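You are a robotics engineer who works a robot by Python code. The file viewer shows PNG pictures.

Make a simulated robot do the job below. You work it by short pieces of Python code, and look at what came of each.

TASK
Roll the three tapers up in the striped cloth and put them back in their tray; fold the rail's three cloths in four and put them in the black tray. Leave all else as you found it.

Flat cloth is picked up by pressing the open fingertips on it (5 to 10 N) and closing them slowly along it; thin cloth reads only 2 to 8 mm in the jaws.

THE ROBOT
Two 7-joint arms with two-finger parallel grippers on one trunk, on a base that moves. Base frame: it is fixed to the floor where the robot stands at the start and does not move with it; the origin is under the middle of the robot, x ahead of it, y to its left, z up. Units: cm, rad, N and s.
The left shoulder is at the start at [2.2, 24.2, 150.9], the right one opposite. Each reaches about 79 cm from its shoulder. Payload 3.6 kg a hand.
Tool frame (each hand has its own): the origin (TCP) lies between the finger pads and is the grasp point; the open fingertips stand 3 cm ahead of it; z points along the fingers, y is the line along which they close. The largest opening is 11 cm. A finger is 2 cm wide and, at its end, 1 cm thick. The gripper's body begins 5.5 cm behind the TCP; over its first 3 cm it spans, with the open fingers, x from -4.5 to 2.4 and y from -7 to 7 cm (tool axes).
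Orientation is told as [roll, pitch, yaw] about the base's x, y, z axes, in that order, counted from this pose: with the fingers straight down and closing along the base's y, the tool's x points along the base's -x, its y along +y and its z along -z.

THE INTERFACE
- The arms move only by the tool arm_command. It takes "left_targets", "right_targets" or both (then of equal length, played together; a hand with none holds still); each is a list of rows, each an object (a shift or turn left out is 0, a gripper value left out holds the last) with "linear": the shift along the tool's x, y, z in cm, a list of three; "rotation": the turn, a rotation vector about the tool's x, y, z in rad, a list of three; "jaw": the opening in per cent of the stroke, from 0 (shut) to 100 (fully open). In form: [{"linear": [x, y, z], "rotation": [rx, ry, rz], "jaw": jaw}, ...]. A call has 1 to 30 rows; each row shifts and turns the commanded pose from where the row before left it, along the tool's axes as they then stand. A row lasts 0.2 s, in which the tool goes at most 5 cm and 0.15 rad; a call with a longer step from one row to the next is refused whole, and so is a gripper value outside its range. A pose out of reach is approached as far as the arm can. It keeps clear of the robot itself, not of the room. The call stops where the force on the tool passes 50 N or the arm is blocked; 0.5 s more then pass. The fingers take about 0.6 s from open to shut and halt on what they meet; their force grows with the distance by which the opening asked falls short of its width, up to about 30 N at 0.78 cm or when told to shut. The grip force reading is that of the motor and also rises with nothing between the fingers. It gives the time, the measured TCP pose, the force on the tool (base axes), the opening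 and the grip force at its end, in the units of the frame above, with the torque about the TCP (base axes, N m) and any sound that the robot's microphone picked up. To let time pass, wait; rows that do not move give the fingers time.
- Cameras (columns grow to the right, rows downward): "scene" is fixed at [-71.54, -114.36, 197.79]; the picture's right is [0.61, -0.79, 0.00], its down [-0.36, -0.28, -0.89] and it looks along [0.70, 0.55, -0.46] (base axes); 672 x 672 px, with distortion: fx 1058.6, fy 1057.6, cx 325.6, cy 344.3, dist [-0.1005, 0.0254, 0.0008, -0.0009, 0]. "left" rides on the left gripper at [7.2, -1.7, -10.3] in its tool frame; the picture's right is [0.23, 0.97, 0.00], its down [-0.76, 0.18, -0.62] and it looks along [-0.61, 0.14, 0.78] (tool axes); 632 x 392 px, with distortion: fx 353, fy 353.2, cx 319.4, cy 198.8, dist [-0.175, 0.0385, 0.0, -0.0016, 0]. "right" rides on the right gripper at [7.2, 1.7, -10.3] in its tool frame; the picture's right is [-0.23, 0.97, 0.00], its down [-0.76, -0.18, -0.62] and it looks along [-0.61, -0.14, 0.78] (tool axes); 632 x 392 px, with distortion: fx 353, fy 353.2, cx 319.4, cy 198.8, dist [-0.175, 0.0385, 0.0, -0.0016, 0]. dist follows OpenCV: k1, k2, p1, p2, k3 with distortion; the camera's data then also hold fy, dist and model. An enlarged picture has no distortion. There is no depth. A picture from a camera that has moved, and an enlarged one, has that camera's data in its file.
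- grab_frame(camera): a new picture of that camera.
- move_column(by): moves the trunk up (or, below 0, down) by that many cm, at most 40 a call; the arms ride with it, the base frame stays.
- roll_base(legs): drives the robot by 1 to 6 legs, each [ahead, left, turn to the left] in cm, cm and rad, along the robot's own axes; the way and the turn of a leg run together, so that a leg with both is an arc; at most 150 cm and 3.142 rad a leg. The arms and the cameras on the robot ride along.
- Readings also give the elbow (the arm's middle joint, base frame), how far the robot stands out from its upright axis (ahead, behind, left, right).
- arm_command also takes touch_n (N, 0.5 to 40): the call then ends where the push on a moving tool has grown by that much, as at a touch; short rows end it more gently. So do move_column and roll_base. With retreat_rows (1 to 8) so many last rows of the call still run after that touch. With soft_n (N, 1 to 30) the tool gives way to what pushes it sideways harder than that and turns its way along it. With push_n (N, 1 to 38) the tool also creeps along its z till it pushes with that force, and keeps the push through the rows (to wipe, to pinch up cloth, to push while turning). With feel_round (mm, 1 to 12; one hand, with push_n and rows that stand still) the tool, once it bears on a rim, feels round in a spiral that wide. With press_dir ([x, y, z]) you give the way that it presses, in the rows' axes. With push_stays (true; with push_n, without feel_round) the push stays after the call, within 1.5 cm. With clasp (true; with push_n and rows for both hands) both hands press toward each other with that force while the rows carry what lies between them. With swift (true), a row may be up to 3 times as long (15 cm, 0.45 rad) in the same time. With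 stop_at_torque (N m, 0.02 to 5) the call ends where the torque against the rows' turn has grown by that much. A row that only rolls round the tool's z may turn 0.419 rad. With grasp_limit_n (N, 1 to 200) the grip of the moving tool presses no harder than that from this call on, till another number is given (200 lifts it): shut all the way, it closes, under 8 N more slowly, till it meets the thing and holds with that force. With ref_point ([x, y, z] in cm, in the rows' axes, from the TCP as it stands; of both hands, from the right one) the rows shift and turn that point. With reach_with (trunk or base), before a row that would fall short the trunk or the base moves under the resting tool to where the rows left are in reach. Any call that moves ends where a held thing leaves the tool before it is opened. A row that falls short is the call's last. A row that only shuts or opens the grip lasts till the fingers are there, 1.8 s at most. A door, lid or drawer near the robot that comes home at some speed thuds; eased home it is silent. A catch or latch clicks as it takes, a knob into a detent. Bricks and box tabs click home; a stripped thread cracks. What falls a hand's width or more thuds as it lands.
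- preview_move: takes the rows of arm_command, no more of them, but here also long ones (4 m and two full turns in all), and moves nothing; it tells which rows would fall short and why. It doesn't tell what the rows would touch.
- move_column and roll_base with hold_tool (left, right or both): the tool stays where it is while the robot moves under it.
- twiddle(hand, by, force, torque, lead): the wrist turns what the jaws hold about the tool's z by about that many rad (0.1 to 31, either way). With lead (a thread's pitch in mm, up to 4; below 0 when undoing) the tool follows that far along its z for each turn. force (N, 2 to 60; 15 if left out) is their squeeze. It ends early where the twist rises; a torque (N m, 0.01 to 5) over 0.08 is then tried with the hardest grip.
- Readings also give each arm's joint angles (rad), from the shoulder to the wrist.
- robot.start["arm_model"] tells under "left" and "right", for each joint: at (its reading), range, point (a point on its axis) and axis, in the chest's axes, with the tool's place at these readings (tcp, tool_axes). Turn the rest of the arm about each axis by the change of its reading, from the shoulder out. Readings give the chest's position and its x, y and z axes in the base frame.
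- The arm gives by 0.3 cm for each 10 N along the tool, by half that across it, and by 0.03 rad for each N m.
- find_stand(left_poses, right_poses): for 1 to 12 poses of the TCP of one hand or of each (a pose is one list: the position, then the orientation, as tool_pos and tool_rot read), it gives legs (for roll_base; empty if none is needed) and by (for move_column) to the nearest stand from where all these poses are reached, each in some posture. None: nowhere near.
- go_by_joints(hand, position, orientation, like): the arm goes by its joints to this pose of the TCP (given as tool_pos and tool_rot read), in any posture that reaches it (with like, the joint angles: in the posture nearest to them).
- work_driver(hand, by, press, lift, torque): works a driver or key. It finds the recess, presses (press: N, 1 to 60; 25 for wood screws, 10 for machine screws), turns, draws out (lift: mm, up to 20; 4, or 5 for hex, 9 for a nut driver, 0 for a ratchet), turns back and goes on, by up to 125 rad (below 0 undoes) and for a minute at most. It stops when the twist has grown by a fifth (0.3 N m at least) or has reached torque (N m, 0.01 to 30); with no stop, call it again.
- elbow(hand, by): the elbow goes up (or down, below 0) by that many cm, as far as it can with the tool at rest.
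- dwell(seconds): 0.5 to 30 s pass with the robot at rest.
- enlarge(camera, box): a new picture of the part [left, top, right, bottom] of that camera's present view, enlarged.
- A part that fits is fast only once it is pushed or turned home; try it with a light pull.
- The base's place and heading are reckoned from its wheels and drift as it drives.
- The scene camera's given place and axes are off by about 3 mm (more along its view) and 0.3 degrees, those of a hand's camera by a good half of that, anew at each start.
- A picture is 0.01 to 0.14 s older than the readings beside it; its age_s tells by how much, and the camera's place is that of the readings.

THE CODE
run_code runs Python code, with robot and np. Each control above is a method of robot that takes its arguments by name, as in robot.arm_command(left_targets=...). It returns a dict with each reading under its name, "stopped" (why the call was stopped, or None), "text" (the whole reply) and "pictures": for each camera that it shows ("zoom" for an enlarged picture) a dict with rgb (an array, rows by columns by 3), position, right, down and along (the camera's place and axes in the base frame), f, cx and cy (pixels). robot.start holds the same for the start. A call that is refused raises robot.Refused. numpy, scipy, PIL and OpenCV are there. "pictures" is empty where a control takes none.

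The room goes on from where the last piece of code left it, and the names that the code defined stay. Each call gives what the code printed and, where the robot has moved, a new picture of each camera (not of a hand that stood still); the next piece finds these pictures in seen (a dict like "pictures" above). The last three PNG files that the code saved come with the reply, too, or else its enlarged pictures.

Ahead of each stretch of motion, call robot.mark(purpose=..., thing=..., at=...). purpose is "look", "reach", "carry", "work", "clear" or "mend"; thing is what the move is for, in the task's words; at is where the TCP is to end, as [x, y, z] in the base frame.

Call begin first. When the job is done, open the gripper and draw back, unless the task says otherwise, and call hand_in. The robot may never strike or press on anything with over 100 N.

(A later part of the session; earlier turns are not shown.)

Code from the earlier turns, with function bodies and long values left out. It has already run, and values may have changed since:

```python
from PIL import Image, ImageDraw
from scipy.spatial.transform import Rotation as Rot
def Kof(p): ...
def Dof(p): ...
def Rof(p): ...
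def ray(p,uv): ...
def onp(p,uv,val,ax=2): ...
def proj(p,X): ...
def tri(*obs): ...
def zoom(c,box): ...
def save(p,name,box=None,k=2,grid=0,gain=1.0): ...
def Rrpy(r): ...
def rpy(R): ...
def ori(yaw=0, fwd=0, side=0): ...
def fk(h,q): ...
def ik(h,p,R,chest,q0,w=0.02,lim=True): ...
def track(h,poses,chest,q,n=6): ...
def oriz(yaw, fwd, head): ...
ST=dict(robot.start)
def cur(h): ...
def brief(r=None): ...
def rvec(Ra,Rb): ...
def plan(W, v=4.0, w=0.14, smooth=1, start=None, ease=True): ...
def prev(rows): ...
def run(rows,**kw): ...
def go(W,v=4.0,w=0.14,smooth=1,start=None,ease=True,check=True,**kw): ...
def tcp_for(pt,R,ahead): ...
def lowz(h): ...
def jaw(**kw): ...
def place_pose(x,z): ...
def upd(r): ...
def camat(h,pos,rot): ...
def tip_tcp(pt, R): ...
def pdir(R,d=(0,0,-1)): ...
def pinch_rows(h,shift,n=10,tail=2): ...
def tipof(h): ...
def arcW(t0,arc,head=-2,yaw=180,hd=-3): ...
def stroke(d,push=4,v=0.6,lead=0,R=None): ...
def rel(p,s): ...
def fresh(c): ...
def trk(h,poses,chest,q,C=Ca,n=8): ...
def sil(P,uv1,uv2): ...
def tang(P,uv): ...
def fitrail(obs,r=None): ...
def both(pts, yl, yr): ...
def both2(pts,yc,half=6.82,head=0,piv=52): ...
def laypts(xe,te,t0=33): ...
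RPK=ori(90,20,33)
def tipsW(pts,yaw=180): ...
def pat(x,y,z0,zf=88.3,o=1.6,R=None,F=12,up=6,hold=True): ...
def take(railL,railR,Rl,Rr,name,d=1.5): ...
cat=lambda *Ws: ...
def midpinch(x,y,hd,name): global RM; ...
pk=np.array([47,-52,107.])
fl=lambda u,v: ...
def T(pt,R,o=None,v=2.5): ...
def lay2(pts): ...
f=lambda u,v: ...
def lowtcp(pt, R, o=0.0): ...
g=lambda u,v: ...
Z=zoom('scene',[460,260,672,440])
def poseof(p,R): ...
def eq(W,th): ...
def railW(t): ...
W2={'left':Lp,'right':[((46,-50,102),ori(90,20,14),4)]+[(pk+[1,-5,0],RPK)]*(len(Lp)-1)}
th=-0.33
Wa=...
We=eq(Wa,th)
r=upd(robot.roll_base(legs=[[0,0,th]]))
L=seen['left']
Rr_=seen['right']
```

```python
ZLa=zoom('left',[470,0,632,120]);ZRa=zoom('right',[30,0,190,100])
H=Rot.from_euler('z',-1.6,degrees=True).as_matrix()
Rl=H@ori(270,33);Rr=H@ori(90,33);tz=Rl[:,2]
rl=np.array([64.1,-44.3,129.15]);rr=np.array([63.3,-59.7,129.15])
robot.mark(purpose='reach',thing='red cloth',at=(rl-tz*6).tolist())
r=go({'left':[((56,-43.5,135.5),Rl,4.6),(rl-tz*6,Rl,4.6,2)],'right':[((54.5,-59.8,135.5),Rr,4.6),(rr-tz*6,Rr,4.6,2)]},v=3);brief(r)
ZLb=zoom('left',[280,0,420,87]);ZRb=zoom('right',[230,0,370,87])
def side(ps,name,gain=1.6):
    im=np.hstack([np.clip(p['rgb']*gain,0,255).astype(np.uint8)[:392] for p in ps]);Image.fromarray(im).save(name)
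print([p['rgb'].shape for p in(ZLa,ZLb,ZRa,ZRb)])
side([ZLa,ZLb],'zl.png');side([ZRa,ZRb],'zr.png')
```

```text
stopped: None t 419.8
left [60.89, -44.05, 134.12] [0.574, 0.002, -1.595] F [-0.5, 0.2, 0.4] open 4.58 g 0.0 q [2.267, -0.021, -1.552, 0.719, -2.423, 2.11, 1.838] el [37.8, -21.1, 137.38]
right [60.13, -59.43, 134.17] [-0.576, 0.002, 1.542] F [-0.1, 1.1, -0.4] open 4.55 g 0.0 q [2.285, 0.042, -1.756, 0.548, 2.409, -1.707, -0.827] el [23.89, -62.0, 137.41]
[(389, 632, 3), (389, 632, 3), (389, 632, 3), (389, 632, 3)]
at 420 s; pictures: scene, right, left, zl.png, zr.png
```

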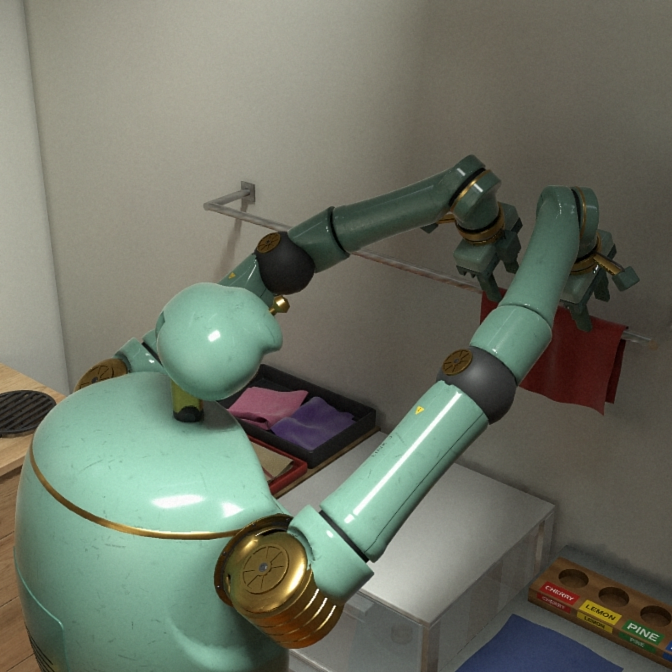

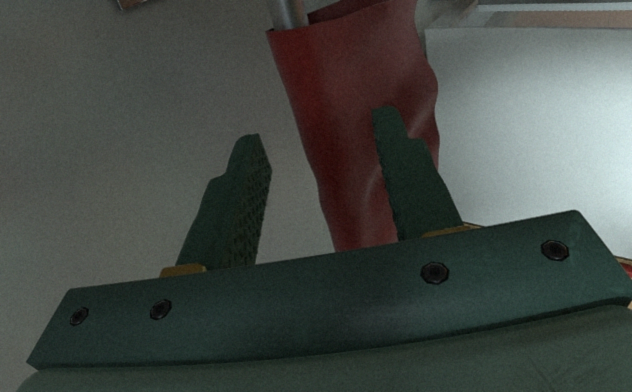

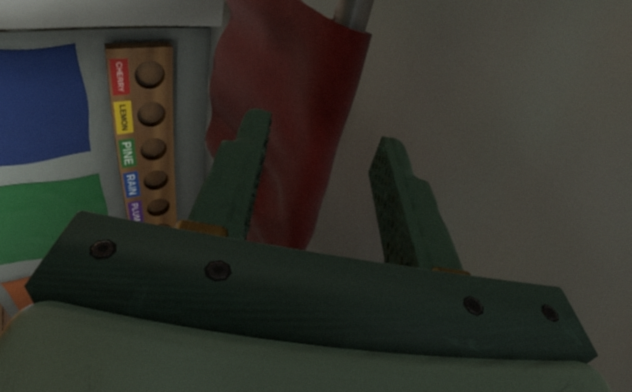

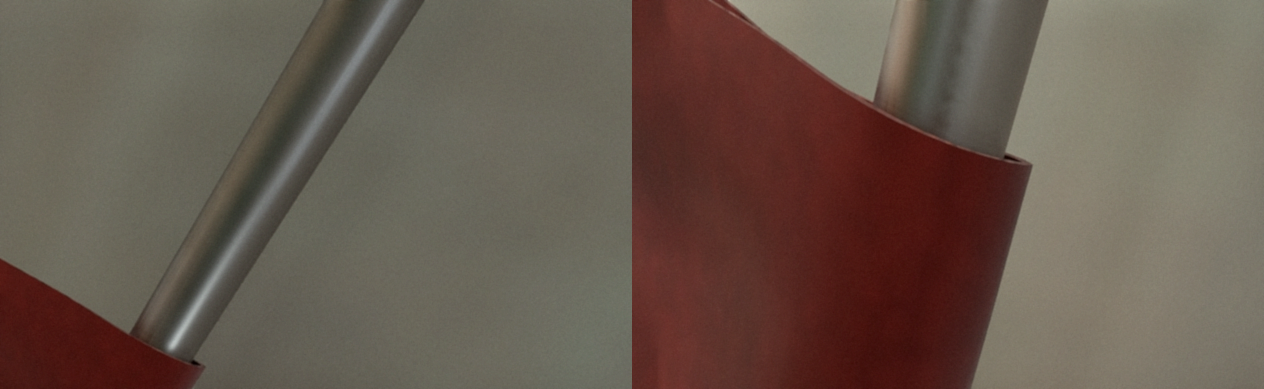

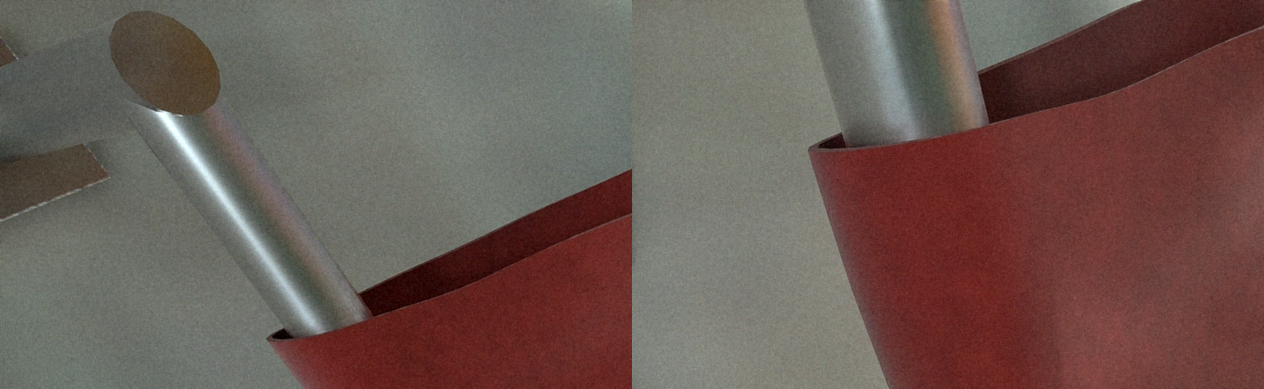

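```python
oL=[(ZLa,(200,350),1),(ZLa,(134,326),-1),(ZLb,(1008-632,145),1),(ZLb,(876-632,95),-1)]
oR=[(ZRa,(281,324),1),(ZRa,(362,298),-1),(ZRb,(841-632,132),1),(ZRb,(986-632,115),-1)]
for n,o in(('L',oL),('R',oR)):
    print(n,fitrail(o),fitrail(o,0.79),fitrail(o[2:],0.79))
xl=fitrail(oL,0.79)[0];xr=fitrail(oR,0.79)[0]
print(onp(ZLb,(1030-632,165),xl[1]+0.7),onp(ZRb,(810-632,150),xr[1]+0.7))
```

```text
L (array([ 65.06, 128.76,   0.8 ]), array([-0.01,  0.01,  0.01, -0.01])) (array([ 65.06, 128.76]), array([-0.01,  0.01,  0.  , -0.  ])) (array([ 65.07, 128.74]), array([0., 0.]))
R (array([ 64.29, 128.29,   0.83]), array([ 0., -0., -0.,  0.])) (array([ 64.27, 128.31]), array([-0.03,  0.05, -0.05,  0.04])) (array([ 63.63, 129.08]), array([-0.,  0.]))
[ 65.9  -40.04 129.46] [ 65.33 -63.65 129.01]
at 420 s; pictures: none, as the robot has not moved
```

```python
railL=np.array([64.92,-44.15,128.75]);railR=np.array([64.2,-59.55,128.6])
print(prev(plan({'left':[(railL-tz*4,Rl),(railL-tz*1.5,Rl),(railL-tz*4.6,Rl)],'right':[(railR-tz*4,Rr),(railR-tz*1.5,Rr),(railR-tz*4.6,Rr)]},v=1.2)))
take(railL,railR,Rl,Rr,'red cloth')
side([zoom('left',[230,0,450,137]),zoom('right',[190,0,410,137])],'z.png',2.0)
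```

```text
every row is in reach
stopped: None t 425.8
left [63.84, -44.19, 129.98] [0.572, -0.009, -1.602] F [-3.3, 0.3, 0.1] open 1.85 g 8.2 q [2.169, 0.002, -1.532, 0.726, -2.433, 2.002, 1.892] el [39.49, -21.01, 134.8]
right [63.33, -59.51, 129.97] [-0.578, 0.002, 1.545] F [1.1, -0.3, 1.5] open 1.85 g 7.0 q [2.152, -0.134, -1.635, 0.199, 2.269, -1.689, -1.004] el [26.7, -57.2, 133.8]
stopped: None t 430.8
left [62.23, -44.12, 132.49] [0.58, -0.007, -1.597] F [-0.1, 0.4, 0.5] open 0.24 g 8.6 q [2.227, -0.009, -1.546, 0.726, -2.423, 2.058, 1.871] el [38.61, -21.01, 136.41]
right [61.71, -59.53, 132.47] [-0.576, -0.003, 1.545] F [0.4, 1.0, 0.1] open 0.24 g 9.5 q [2.203, -0.03, -1.602, 0.398, 2.267, -1.735, -0.883] el [25.39, -60.2, 135.51]
at 431 s; pictures: scene, right, left, z.png
```

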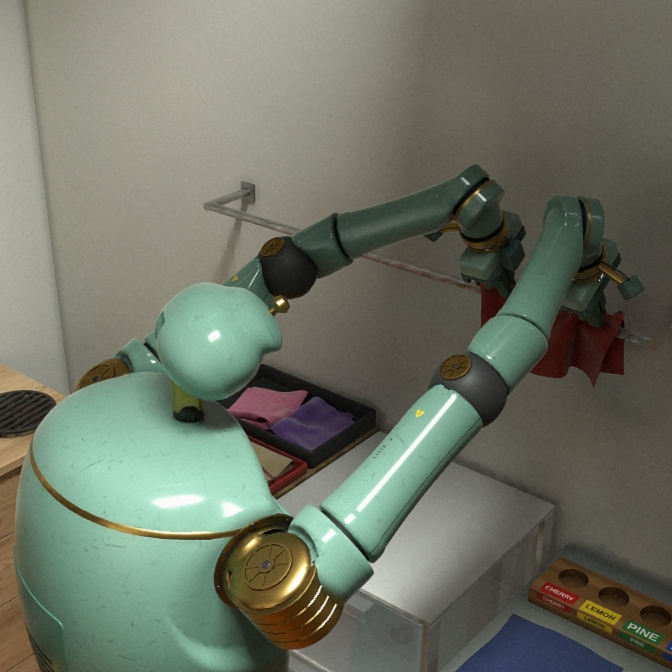

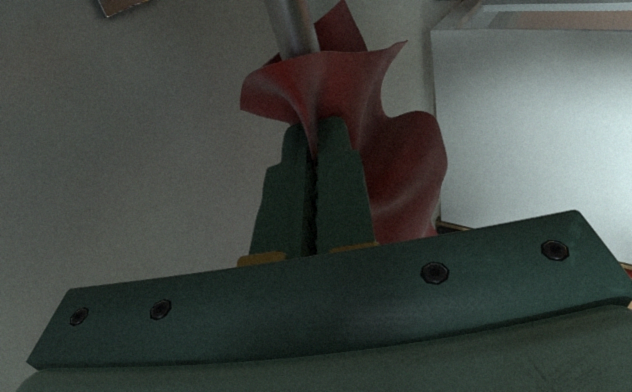

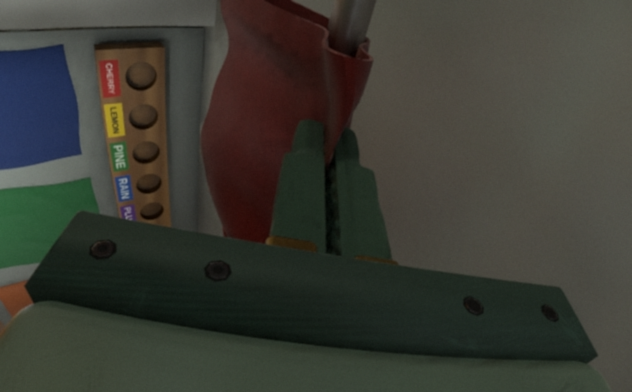

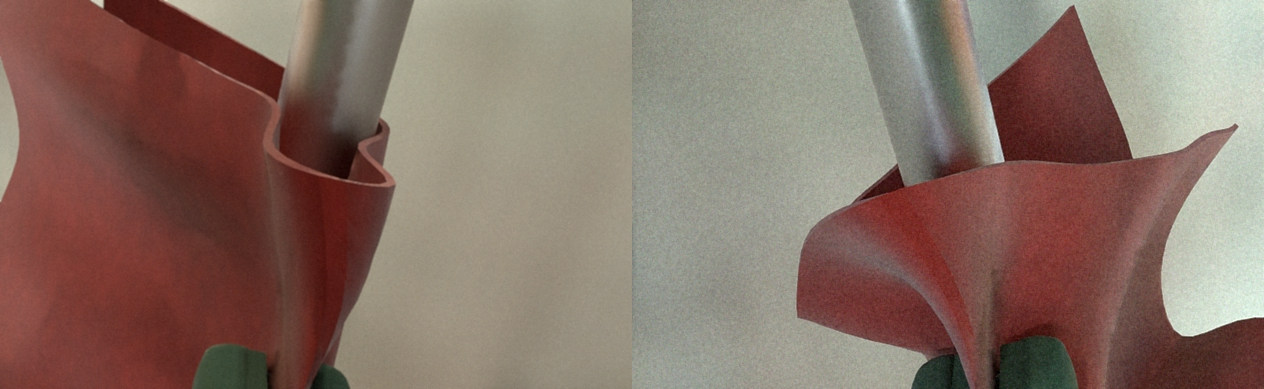

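```python
W=cat(both2([(61.3,133.5,33,None,1.2),(55,135,33,None,2),(50.5,131,33,None,2.5)],-51.5,7.7,head=-1.6),both2([(50.5,123,33,None,3)],-47,7.7,head=-1),both2([(54,112,33,None,3)],-38,7.7))
robot.mark(purpose='carry',thing='red cloth',at=[45.6,-35,92])
r=go(W,v=3,grasp_limit_n=20);brief(r)
save(zoom('scene',[350,380,550,580]),'zs.png',k=1.3,gain=1.6)
```

```text
stopped: None t 435.6
left [52.31, -30.21, 114.63] [0.571, 0.002, -1.573] F [-0.7, 0.1, 0.6] open 0.24 g 18.0 q [1.957, 0.665, -1.525, 2.047, -2.615, 2.149, 2.482] el [43.79, -1.49, 127.39]
right [52.36, -45.65, 114.38] [-0.576, 0.005, 1.571] F [0.2, 0.8, -1.0] open 0.24 g 18.0 q [2.1, 0.23, -1.754, 1.621, 1.838, -1.408, -0.038] el [24.18, -68.3, 132.2]
at 436 s; pictures: scene, right, left, zs.png
```

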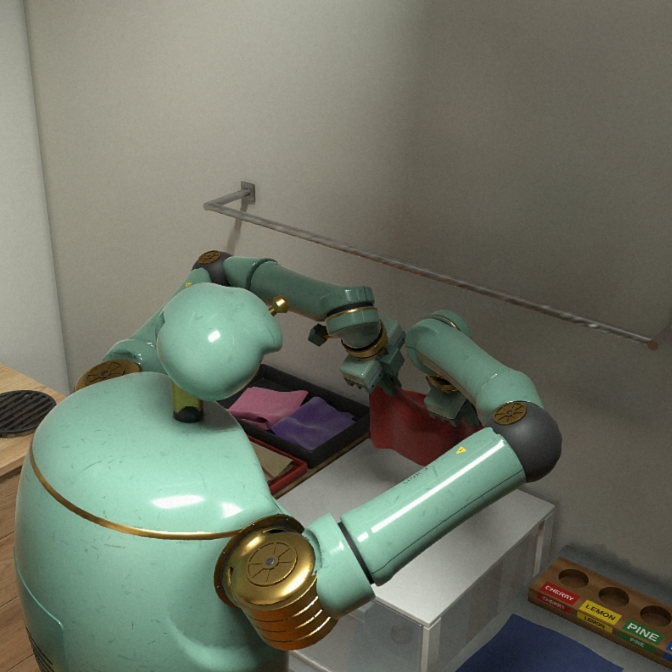

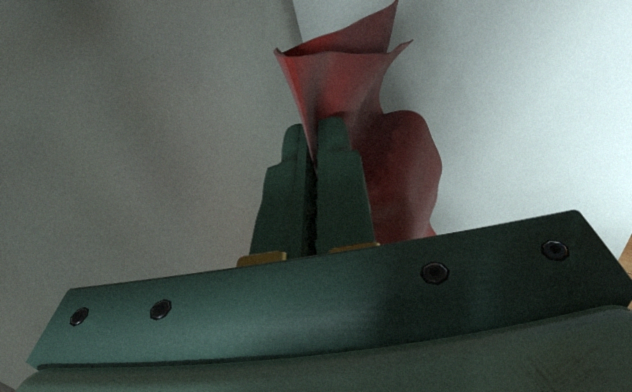

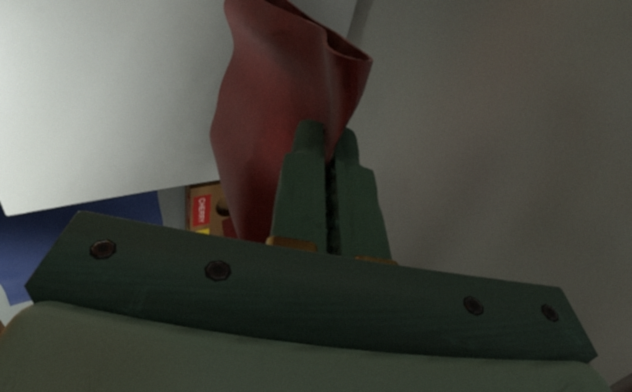

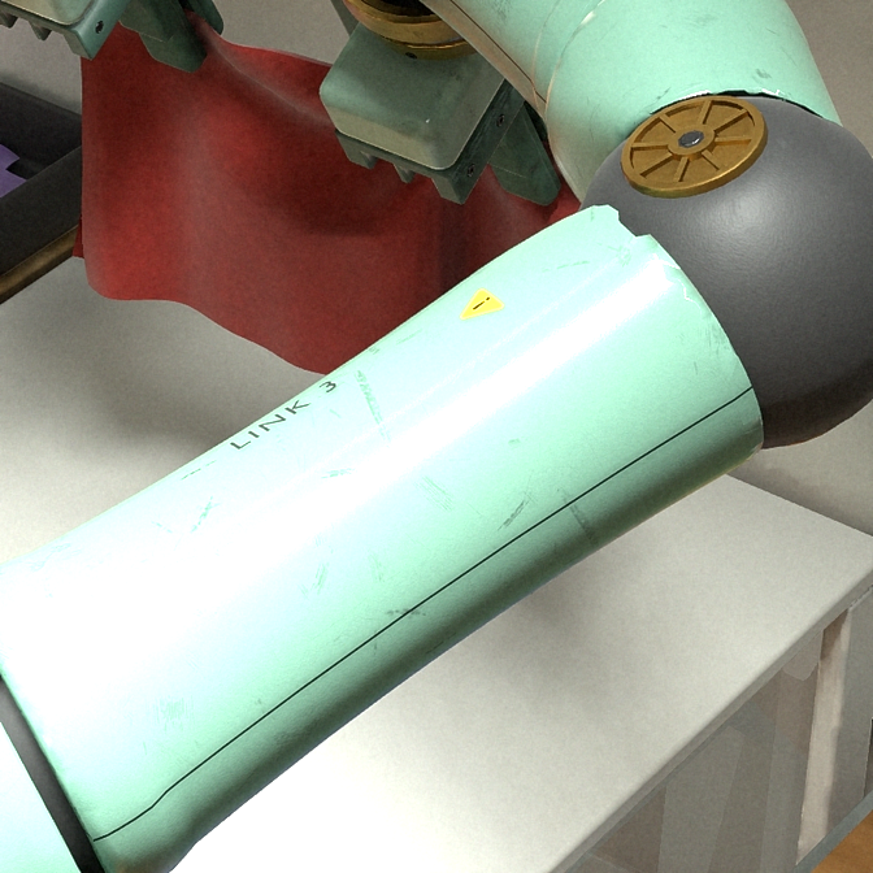

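```python
save(zoom('right',[230,0,530,240]),'zr.png',k=1.5,gain=2.0)
save(zoom('left',[150,0,450,240]),'zl.png',k=1.5,gain=2.2)
Rr_=fresh('right');L=fresh('left')
for n,uv in dict(front=(413,41),back=(398,0),ridge=(276,48),bulge=(420,112),b2=(442,165)).items(): print(n,[onp(Rr_,uv,z).round(1).tolist() for z in(99.5,103,112)])
```

```text
front [[54.3, -46.0, 99.5], [53.0, -47.0, 103.0], [49.4, -49.7, 112.0]]
back [[55.1, -48.7, 99.5], [53.6, -49.3, 103.0], [49.7, -50.9, 112.0]]
ridge [[66.5, -46.0, 99.5], [63.3, -47.0, 103.0], [54.9, -49.7, 112.0]]
bulge [[54.3, -40.7, 99.5], [52.9, -42.5, 103.0], [49.4, -47.3, 112.0]]
b2 [[52.8, -36.1, 99.5], [51.6, -38.7, 103.0], [48.7, -45.3, 112.0]]
at 437 s; pictures: zr.png, zl.png
```

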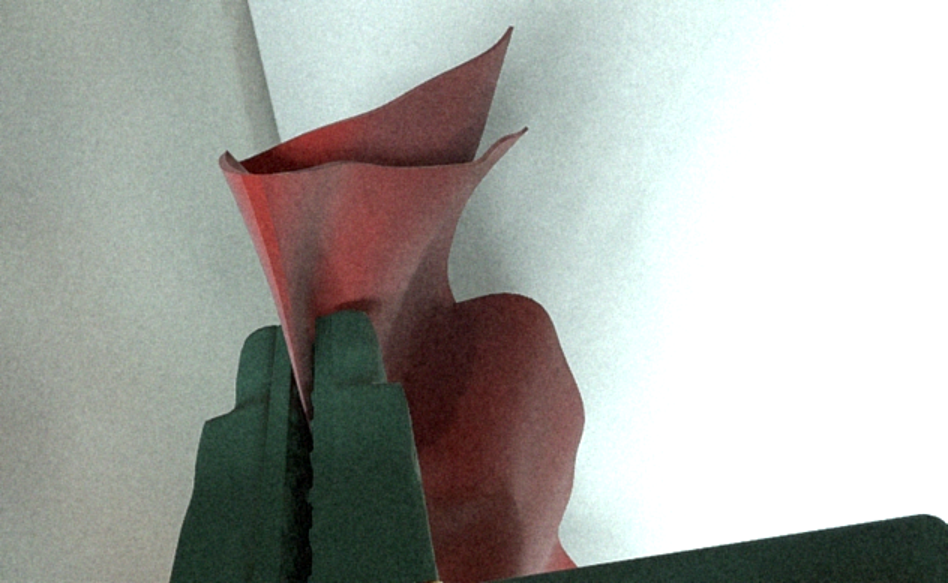

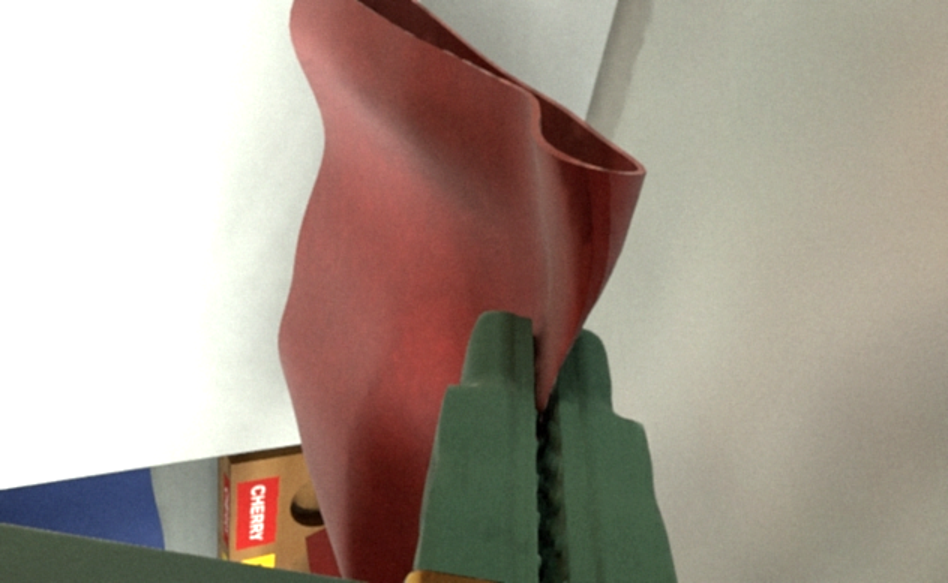

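```python
def lay3(pts,yc=-35,hl=8.0,hr=8.1,sr=-8,sl=0):
    W={'left':[],'right':[]}
    for x,z,t,o,v in pts:
        W['left'].append(T((x,yc+hl,z),ori(270,t,sl),o,v));W['right'].append(T((x,yc-hr,z),ori(90,t,sr),o,v))
    return W
W=lay3([(61.5,104.5,33,None,2)])
print(prev(plan(lay3([(61.5,104.5,33,None,2)]+laypts(47,27)[1:-1]+[(44.2,90,27,3,1),(43.4,91.5,25,3,1),(44.3,96,22,3,2)]))))
r=go(W,v=2,grasp_limit_n=20);brief(r)
save(zoom('right',[200,0,530,240]),'zr.png',k=1.5,gain=2.0)
save(zoom('left',[150,0,450,240]),'zl.png',k=1.5,gain=2.2)
```

```text
left hand would fall short: row 23, 25 (row 23: joint 5, 7 at its end (1 is at the shoulder); short by 0.8 cm and 0.0 rad; another posture of the arm reaches the last pose; with reach_with the robot looks for a place from which the rows are in reach)
stopped: None t 439.1
left [59.87, -26.98, 106.98] [0.581, 0.001, -1.574] F [-0.5, -0.5, 0.5] open 0.24 g 17.3 q [1.742, 0.77, -1.55, 1.909, -2.704, 1.88, 2.435] el [43.69, 1.4, 121.69]
right [59.89, -42.75, 107.06] [-0.581, 0.134, 1.571] F [0.0, 1.5, -0.5] open 0.24 g 17.3 q [1.915, -0.056, -1.82, 1.189, 1.695, -1.374, -0.199] el [28.69, -60.5, 126.49]
at 440 s; pictures: scene, right, left, zr.png, zl.png
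```

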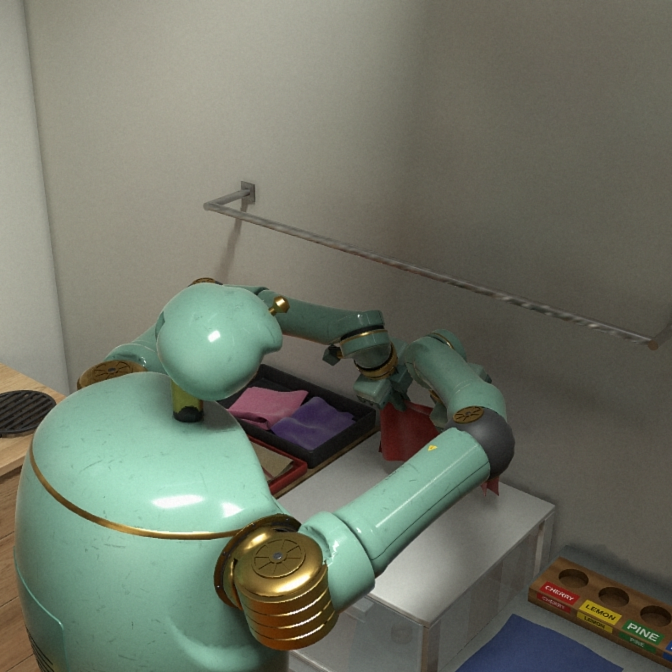

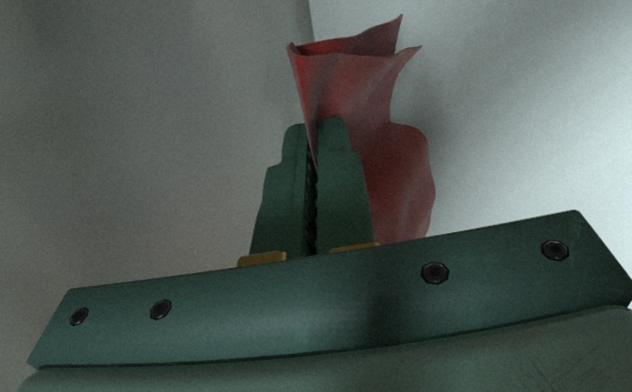

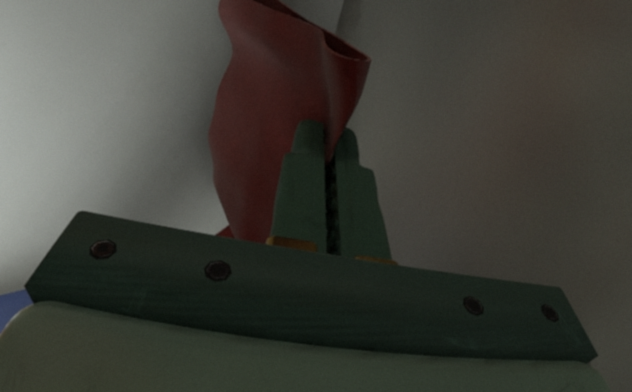

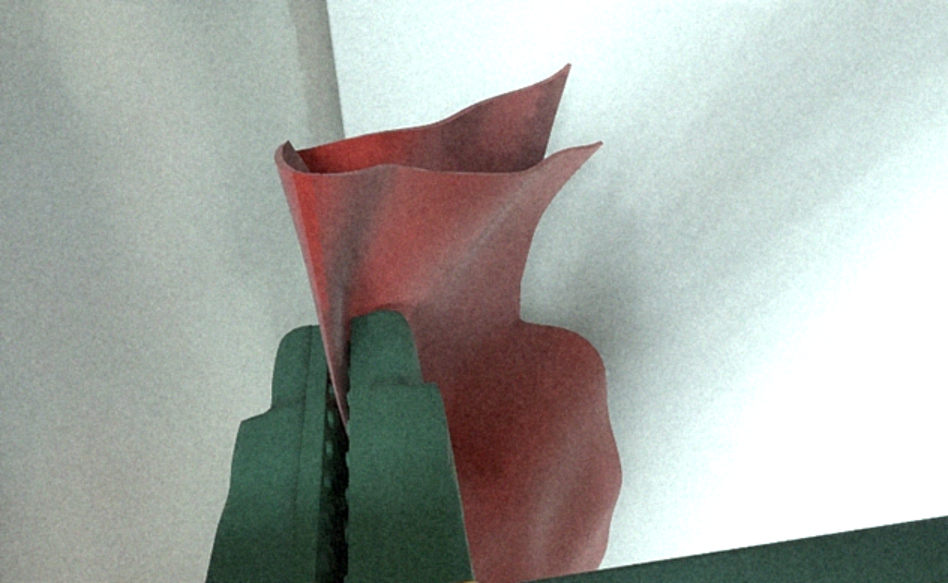

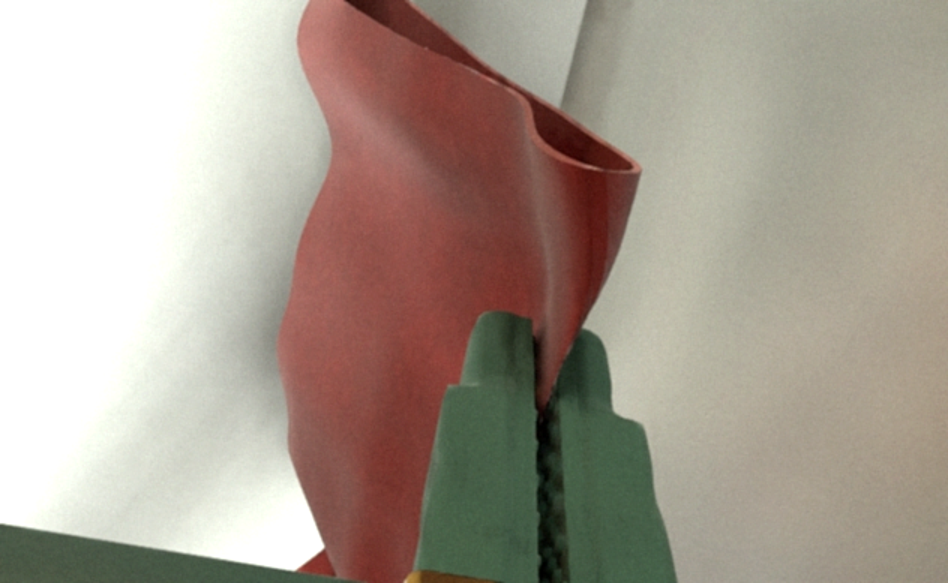

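```python
LP=[(65,101.6,33,None,1.5),(62.5,99.7,33,None,1.2),(59.5,97.9,32,None,1.3),(56,94.9,30,None,1.4),(52,91.5,28,None,1.4),(48.6,89.3,27,None,1.2),(47.6,89.2,26,None,0.7)]
RELS=[(47.0,89.5,26,1.6,0.4),(45.8,90,25,3,0.7),(45,91.5,23,3,1.2),(46,95.5,20,3,2.5)]
t=prev(plan(lay3(LP+RELS)));print(t)
if 'every row' in t:
    r=go(lay3(LP),v=2,grasp_limit_n=20);brief(r)
    save(fresh('right'),'zr.png',k=1.4,gain=1.6);save(fresh('left'),'zl.png',k=1.4,gain=1.8)
```

```text
every row is in reach
stopped: None t 445.3
left [46.21, -27.0, 92.0] [0.452, -0.002, -1.569] F [0.1, -0.4, 0.3] open 0.24 g 17.5 q [1.587, 0.724, -1.871, 2.229, -2.866, 1.798, 2.971] el [43.91, 0.31, 116.79]
right [46.24, -42.73, 91.91] [-0.45, 0.14, 1.569] F [-0.2, 0.8, -0.4] open 0.24 g 17.8 q [1.798, 0.051, -2.054, 1.716, 1.466, -1.354, 0.314] el [28.31, -64.09, 122.19]
at 445 s; pictures: scene, right, left, zr.png, zl.png
```

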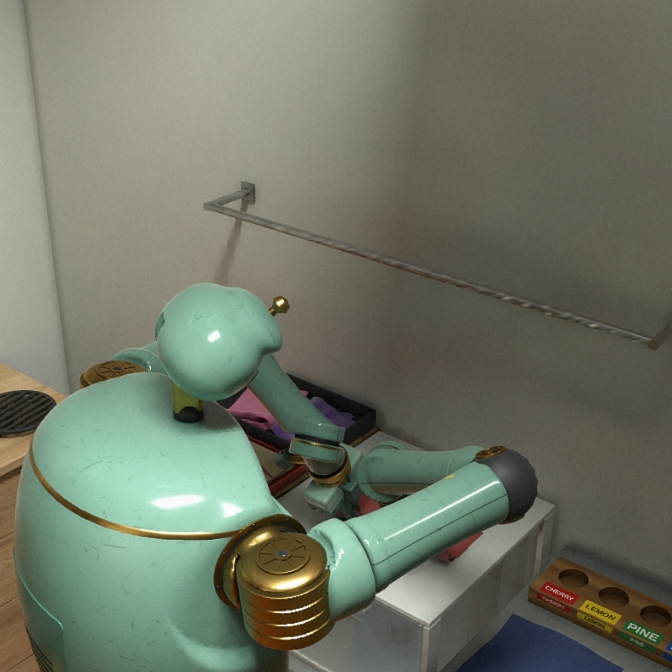

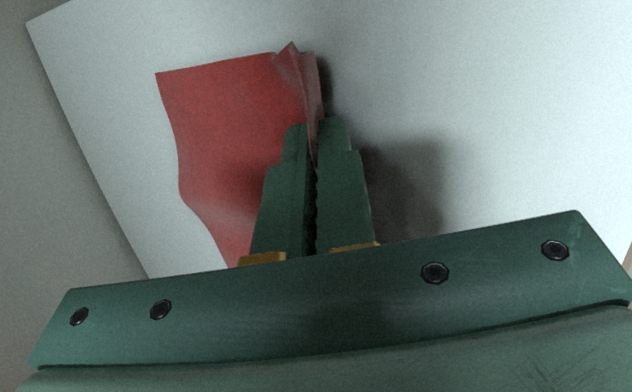

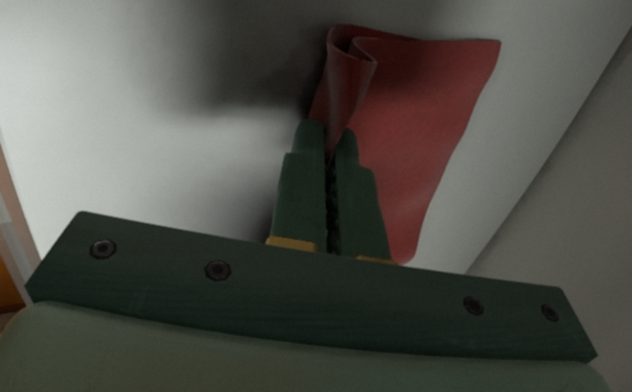

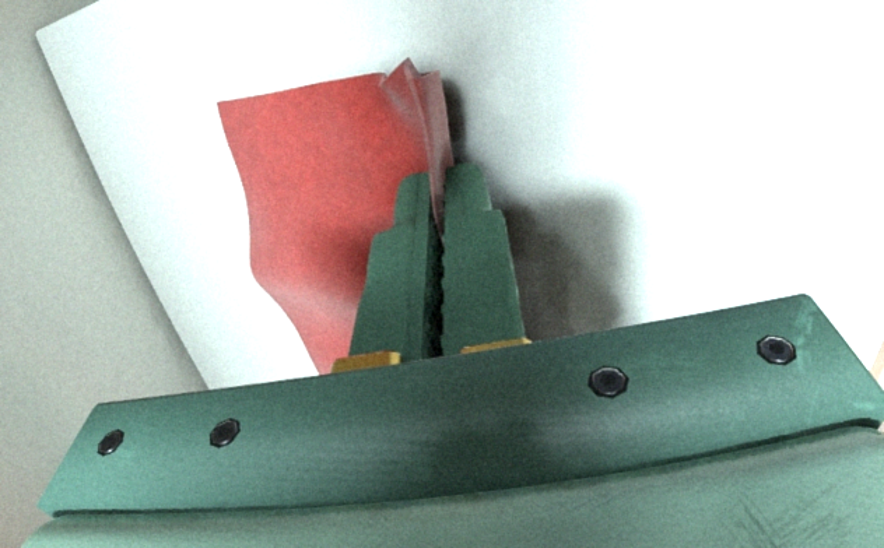

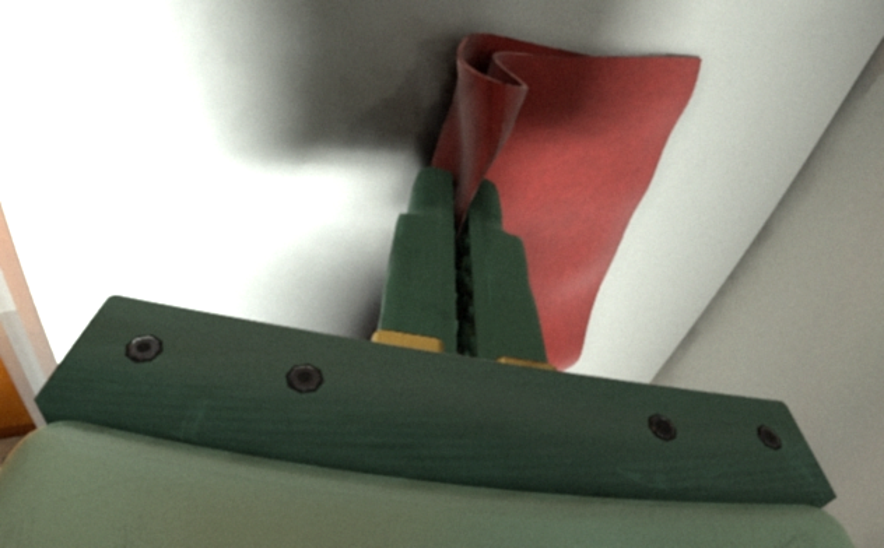

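```python
robot.mark(purpose='clear',thing='red cloth',at=[45,-35,98.3])
r=go(lay3(RELS),v=2);brief(r)
L=fresh('left');Rr_=fresh('right')
save(Rr_,'zr.png',k=2,gain=1.4,grid=50);save(L,'zl.png',k=2,gain=1.6,grid=50)
```

```text
stopped: None t 447.4
left [45.01, -26.99, 98.35] [0.342, 0.003, -1.571] F [-0.2, 0.5, 0.2] open 2.94 g 0.1 q [1.721, 0.759, -1.752, 2.278, -2.588, 1.866, 2.862] el [43.79, 1.1, 120.5]
right [44.93, -42.66, 98.31] [-0.353, 0.143, 1.574] F [0.2, 0.5, -0.3] open 2.94 g 0.0 q [1.941, 0.08, -1.967, 1.759, 1.761, -1.44, 0.225] el [27.51, -64.69, 126.9]
at 447 s; pictures: scene, right, left, zr.png, zl.png
```

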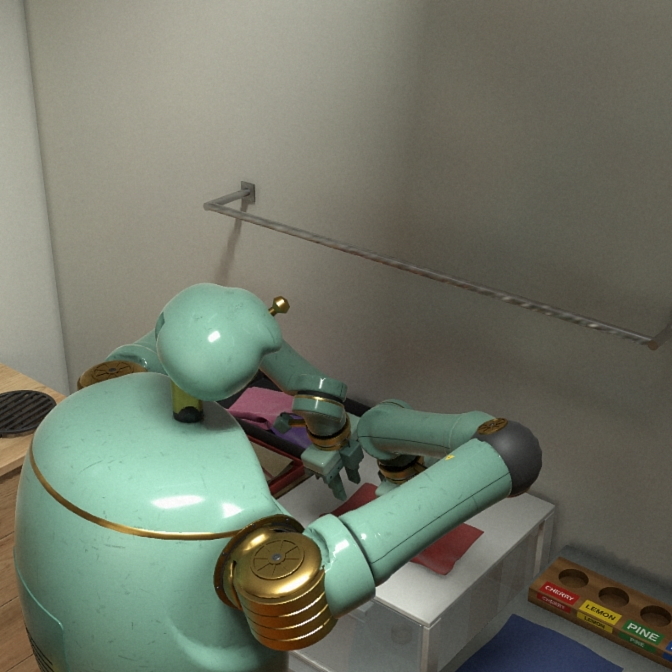

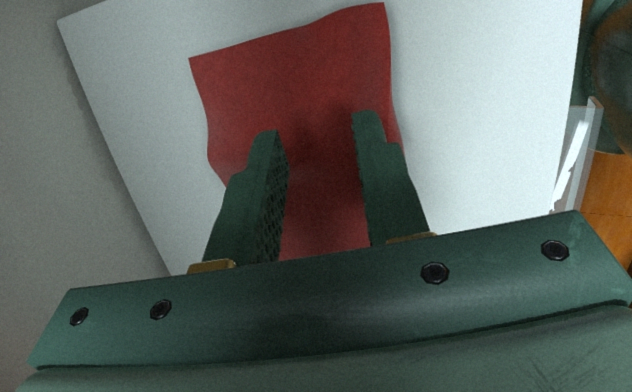

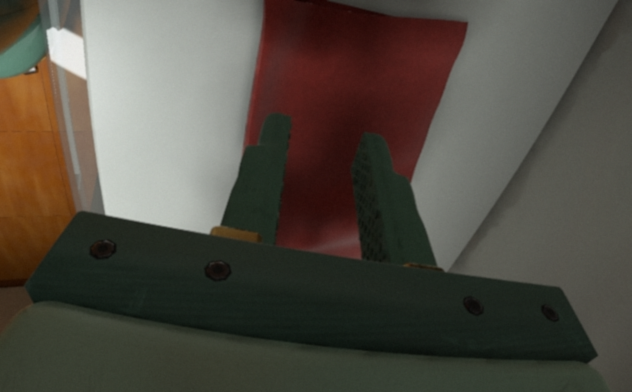

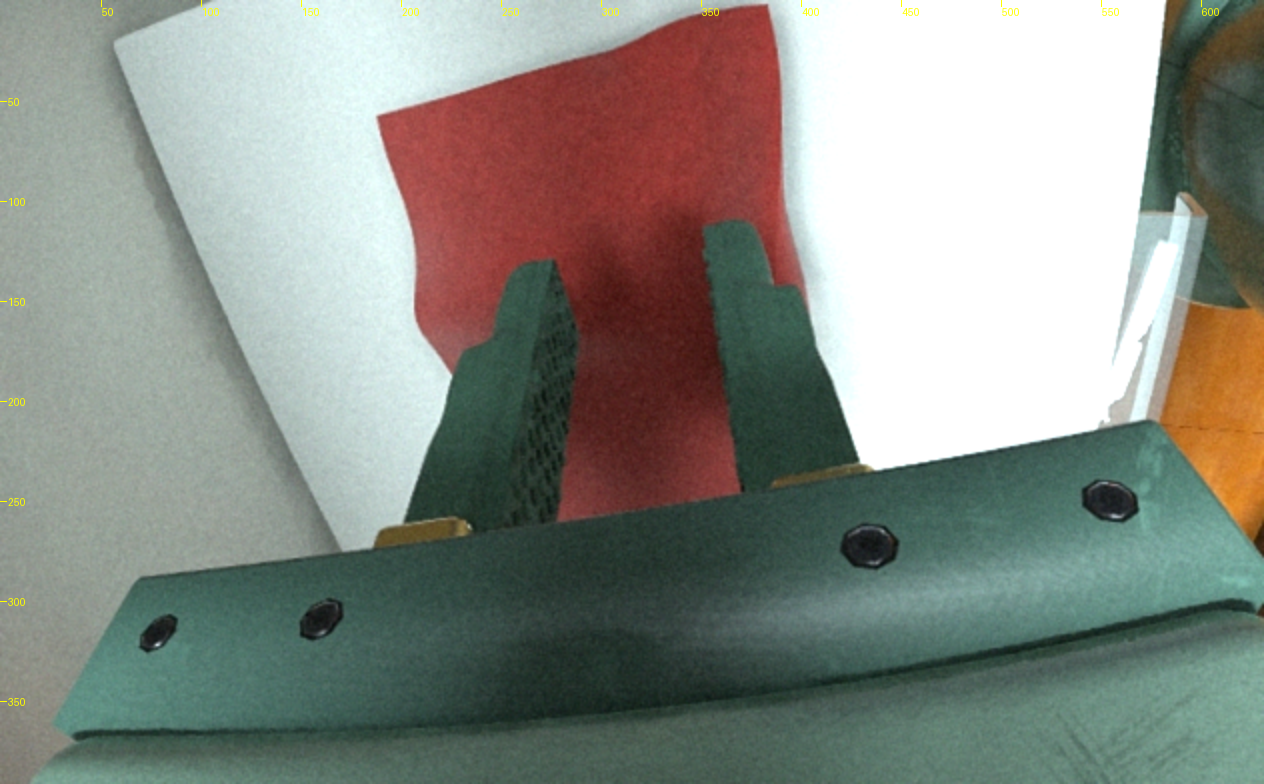

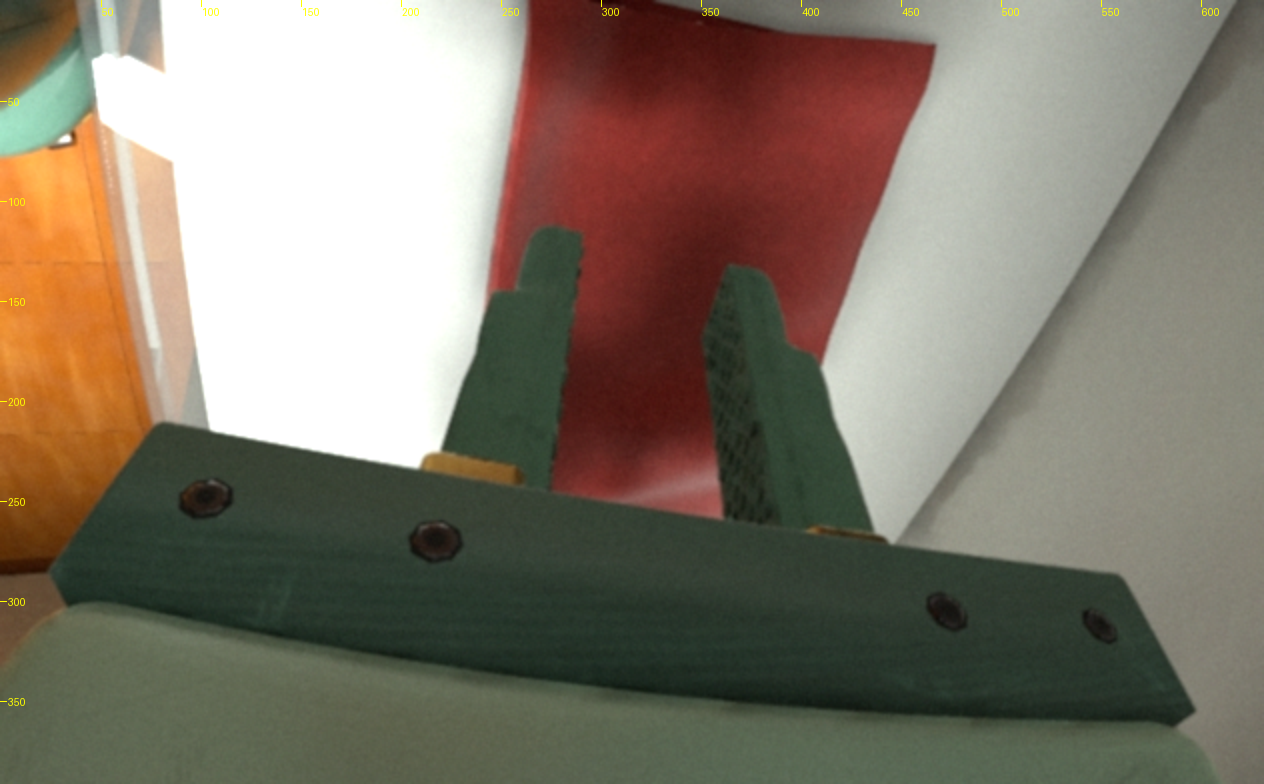

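```python
for n,uv in dict(far=(467,22),e=(390,16),ridge=(264,0),r2=(245,140),f2=(440,100),f3=(411,181)).items(): print('L',n,onp(L,uv,88.0).round(1))
for n,uv in dict(far=(188,58),e=(300,26),ridge=(384,2),r2=(391,100),r3=(403,150),f2=(206,120),f3=(208,158),f4=(226,187)).items(): print('R',n,onp(Rr_,uv,88.3).round(1))
save(zoom('scene',[320,470,500,590]),'zs.png',k=1.4,gain=1.5)
save(zoom('right',[170,0,420,200]),'zr.png',k=1.4,gain=1.6)
```

```text
L far [ 58.3 -21.7  88. ]
L e [ 52.3 -22.5  88. ]
L ridge [ 44.6 -23.   88. ]
L r2 [ 44.6 -31.6  88. ]
L f2 [ 58.8 -27.6  88. ]
L f3 [ 59.6 -35.3  88. ]
R far [ 58.3 -46.6  88.3]
R e [ 49.2 -47.3  88.3]
R ridge [ 44.1 -47.9  88.3]
R r2 [ 44.3 -42.5  88.3]
R r3 [ 43.8 -39.2  88.3]
R f2 [ 58.5 -41.9  88.3]
R f3 [ 59.6 -38.6  88.3]
R f4 [ 58.7 -35.9  88.3]
at 447 s; pictures: zs.png, zr.png
```

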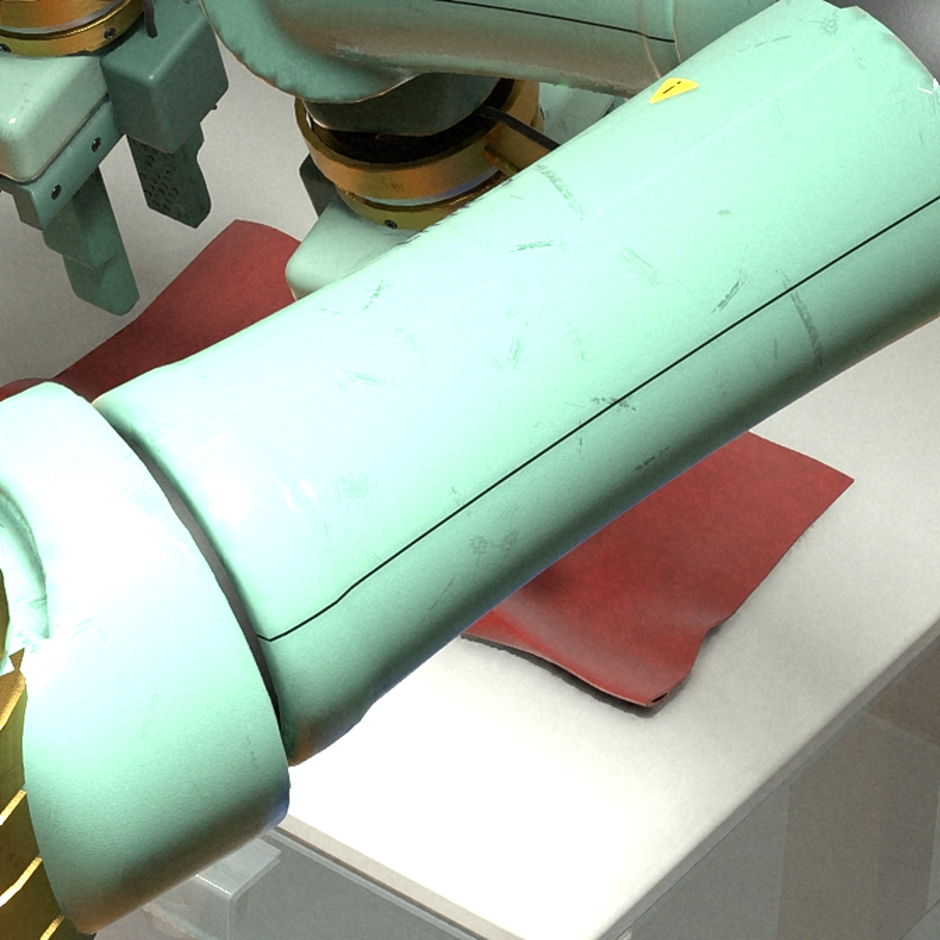

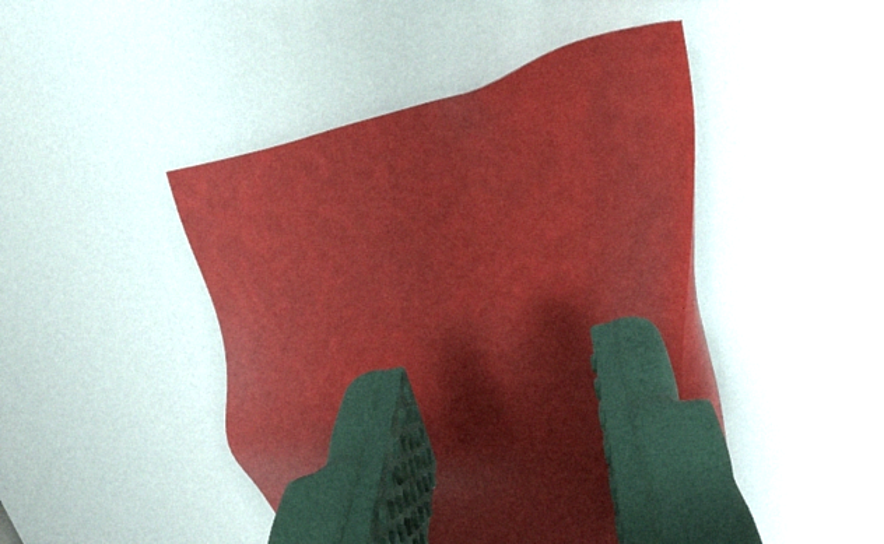

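```python
RM=oriz(180,20,2);mL=tip_tcp((45.5,-34.6,87.75),RM);pk2=pk+np.array([3,-6,0])
W={'left':[((45,-29,98),ori(235,20),5),(mL+[0,0.5,4.2],RM,7),(mL+[0,0,2.5],RM,7,2)],'right':[((47,-51,103),ori(90,20,12),4),(pk2-[0.3,-0.5,0.3],RPK,4.6),(pk2,RPK,4.6)]}
robot.mark(purpose='reach',thing='red cloth',at=mL.tolist())
r=go(W,v=3);brief(r)
L=fresh('left');save(L,'zl.png',k=2,gain=1.8,grid=50)
save(zoom('right',[290,0,540,155]),'zr.png',k=1.4,gain=1.4)
```

```text
stopped: None t 450.5
left [45.37, -34.64, 93.45] [0.002, 0.354, -3.105] F [-0.2, -0.1, -0.2] open 6.83 g 0.1 q [1.838, 0.41, -2.033, 2.03, -2.435, 1.559, 1.63] el [45.4, -9.29, 123.21]
right [50.06, -58.02, 106.94] [-0.351, -0.575, 1.569] F [1.3, 0.7, -1.4] open 4.65 g 0.0 q [1.738, 0.688, -1.58, 1.557, 2.236, -1.168, -0.702] el [17.21, -79.9, 121.41]
at 450 s; pictures: scene, right, left, zl.png, zr.png
```

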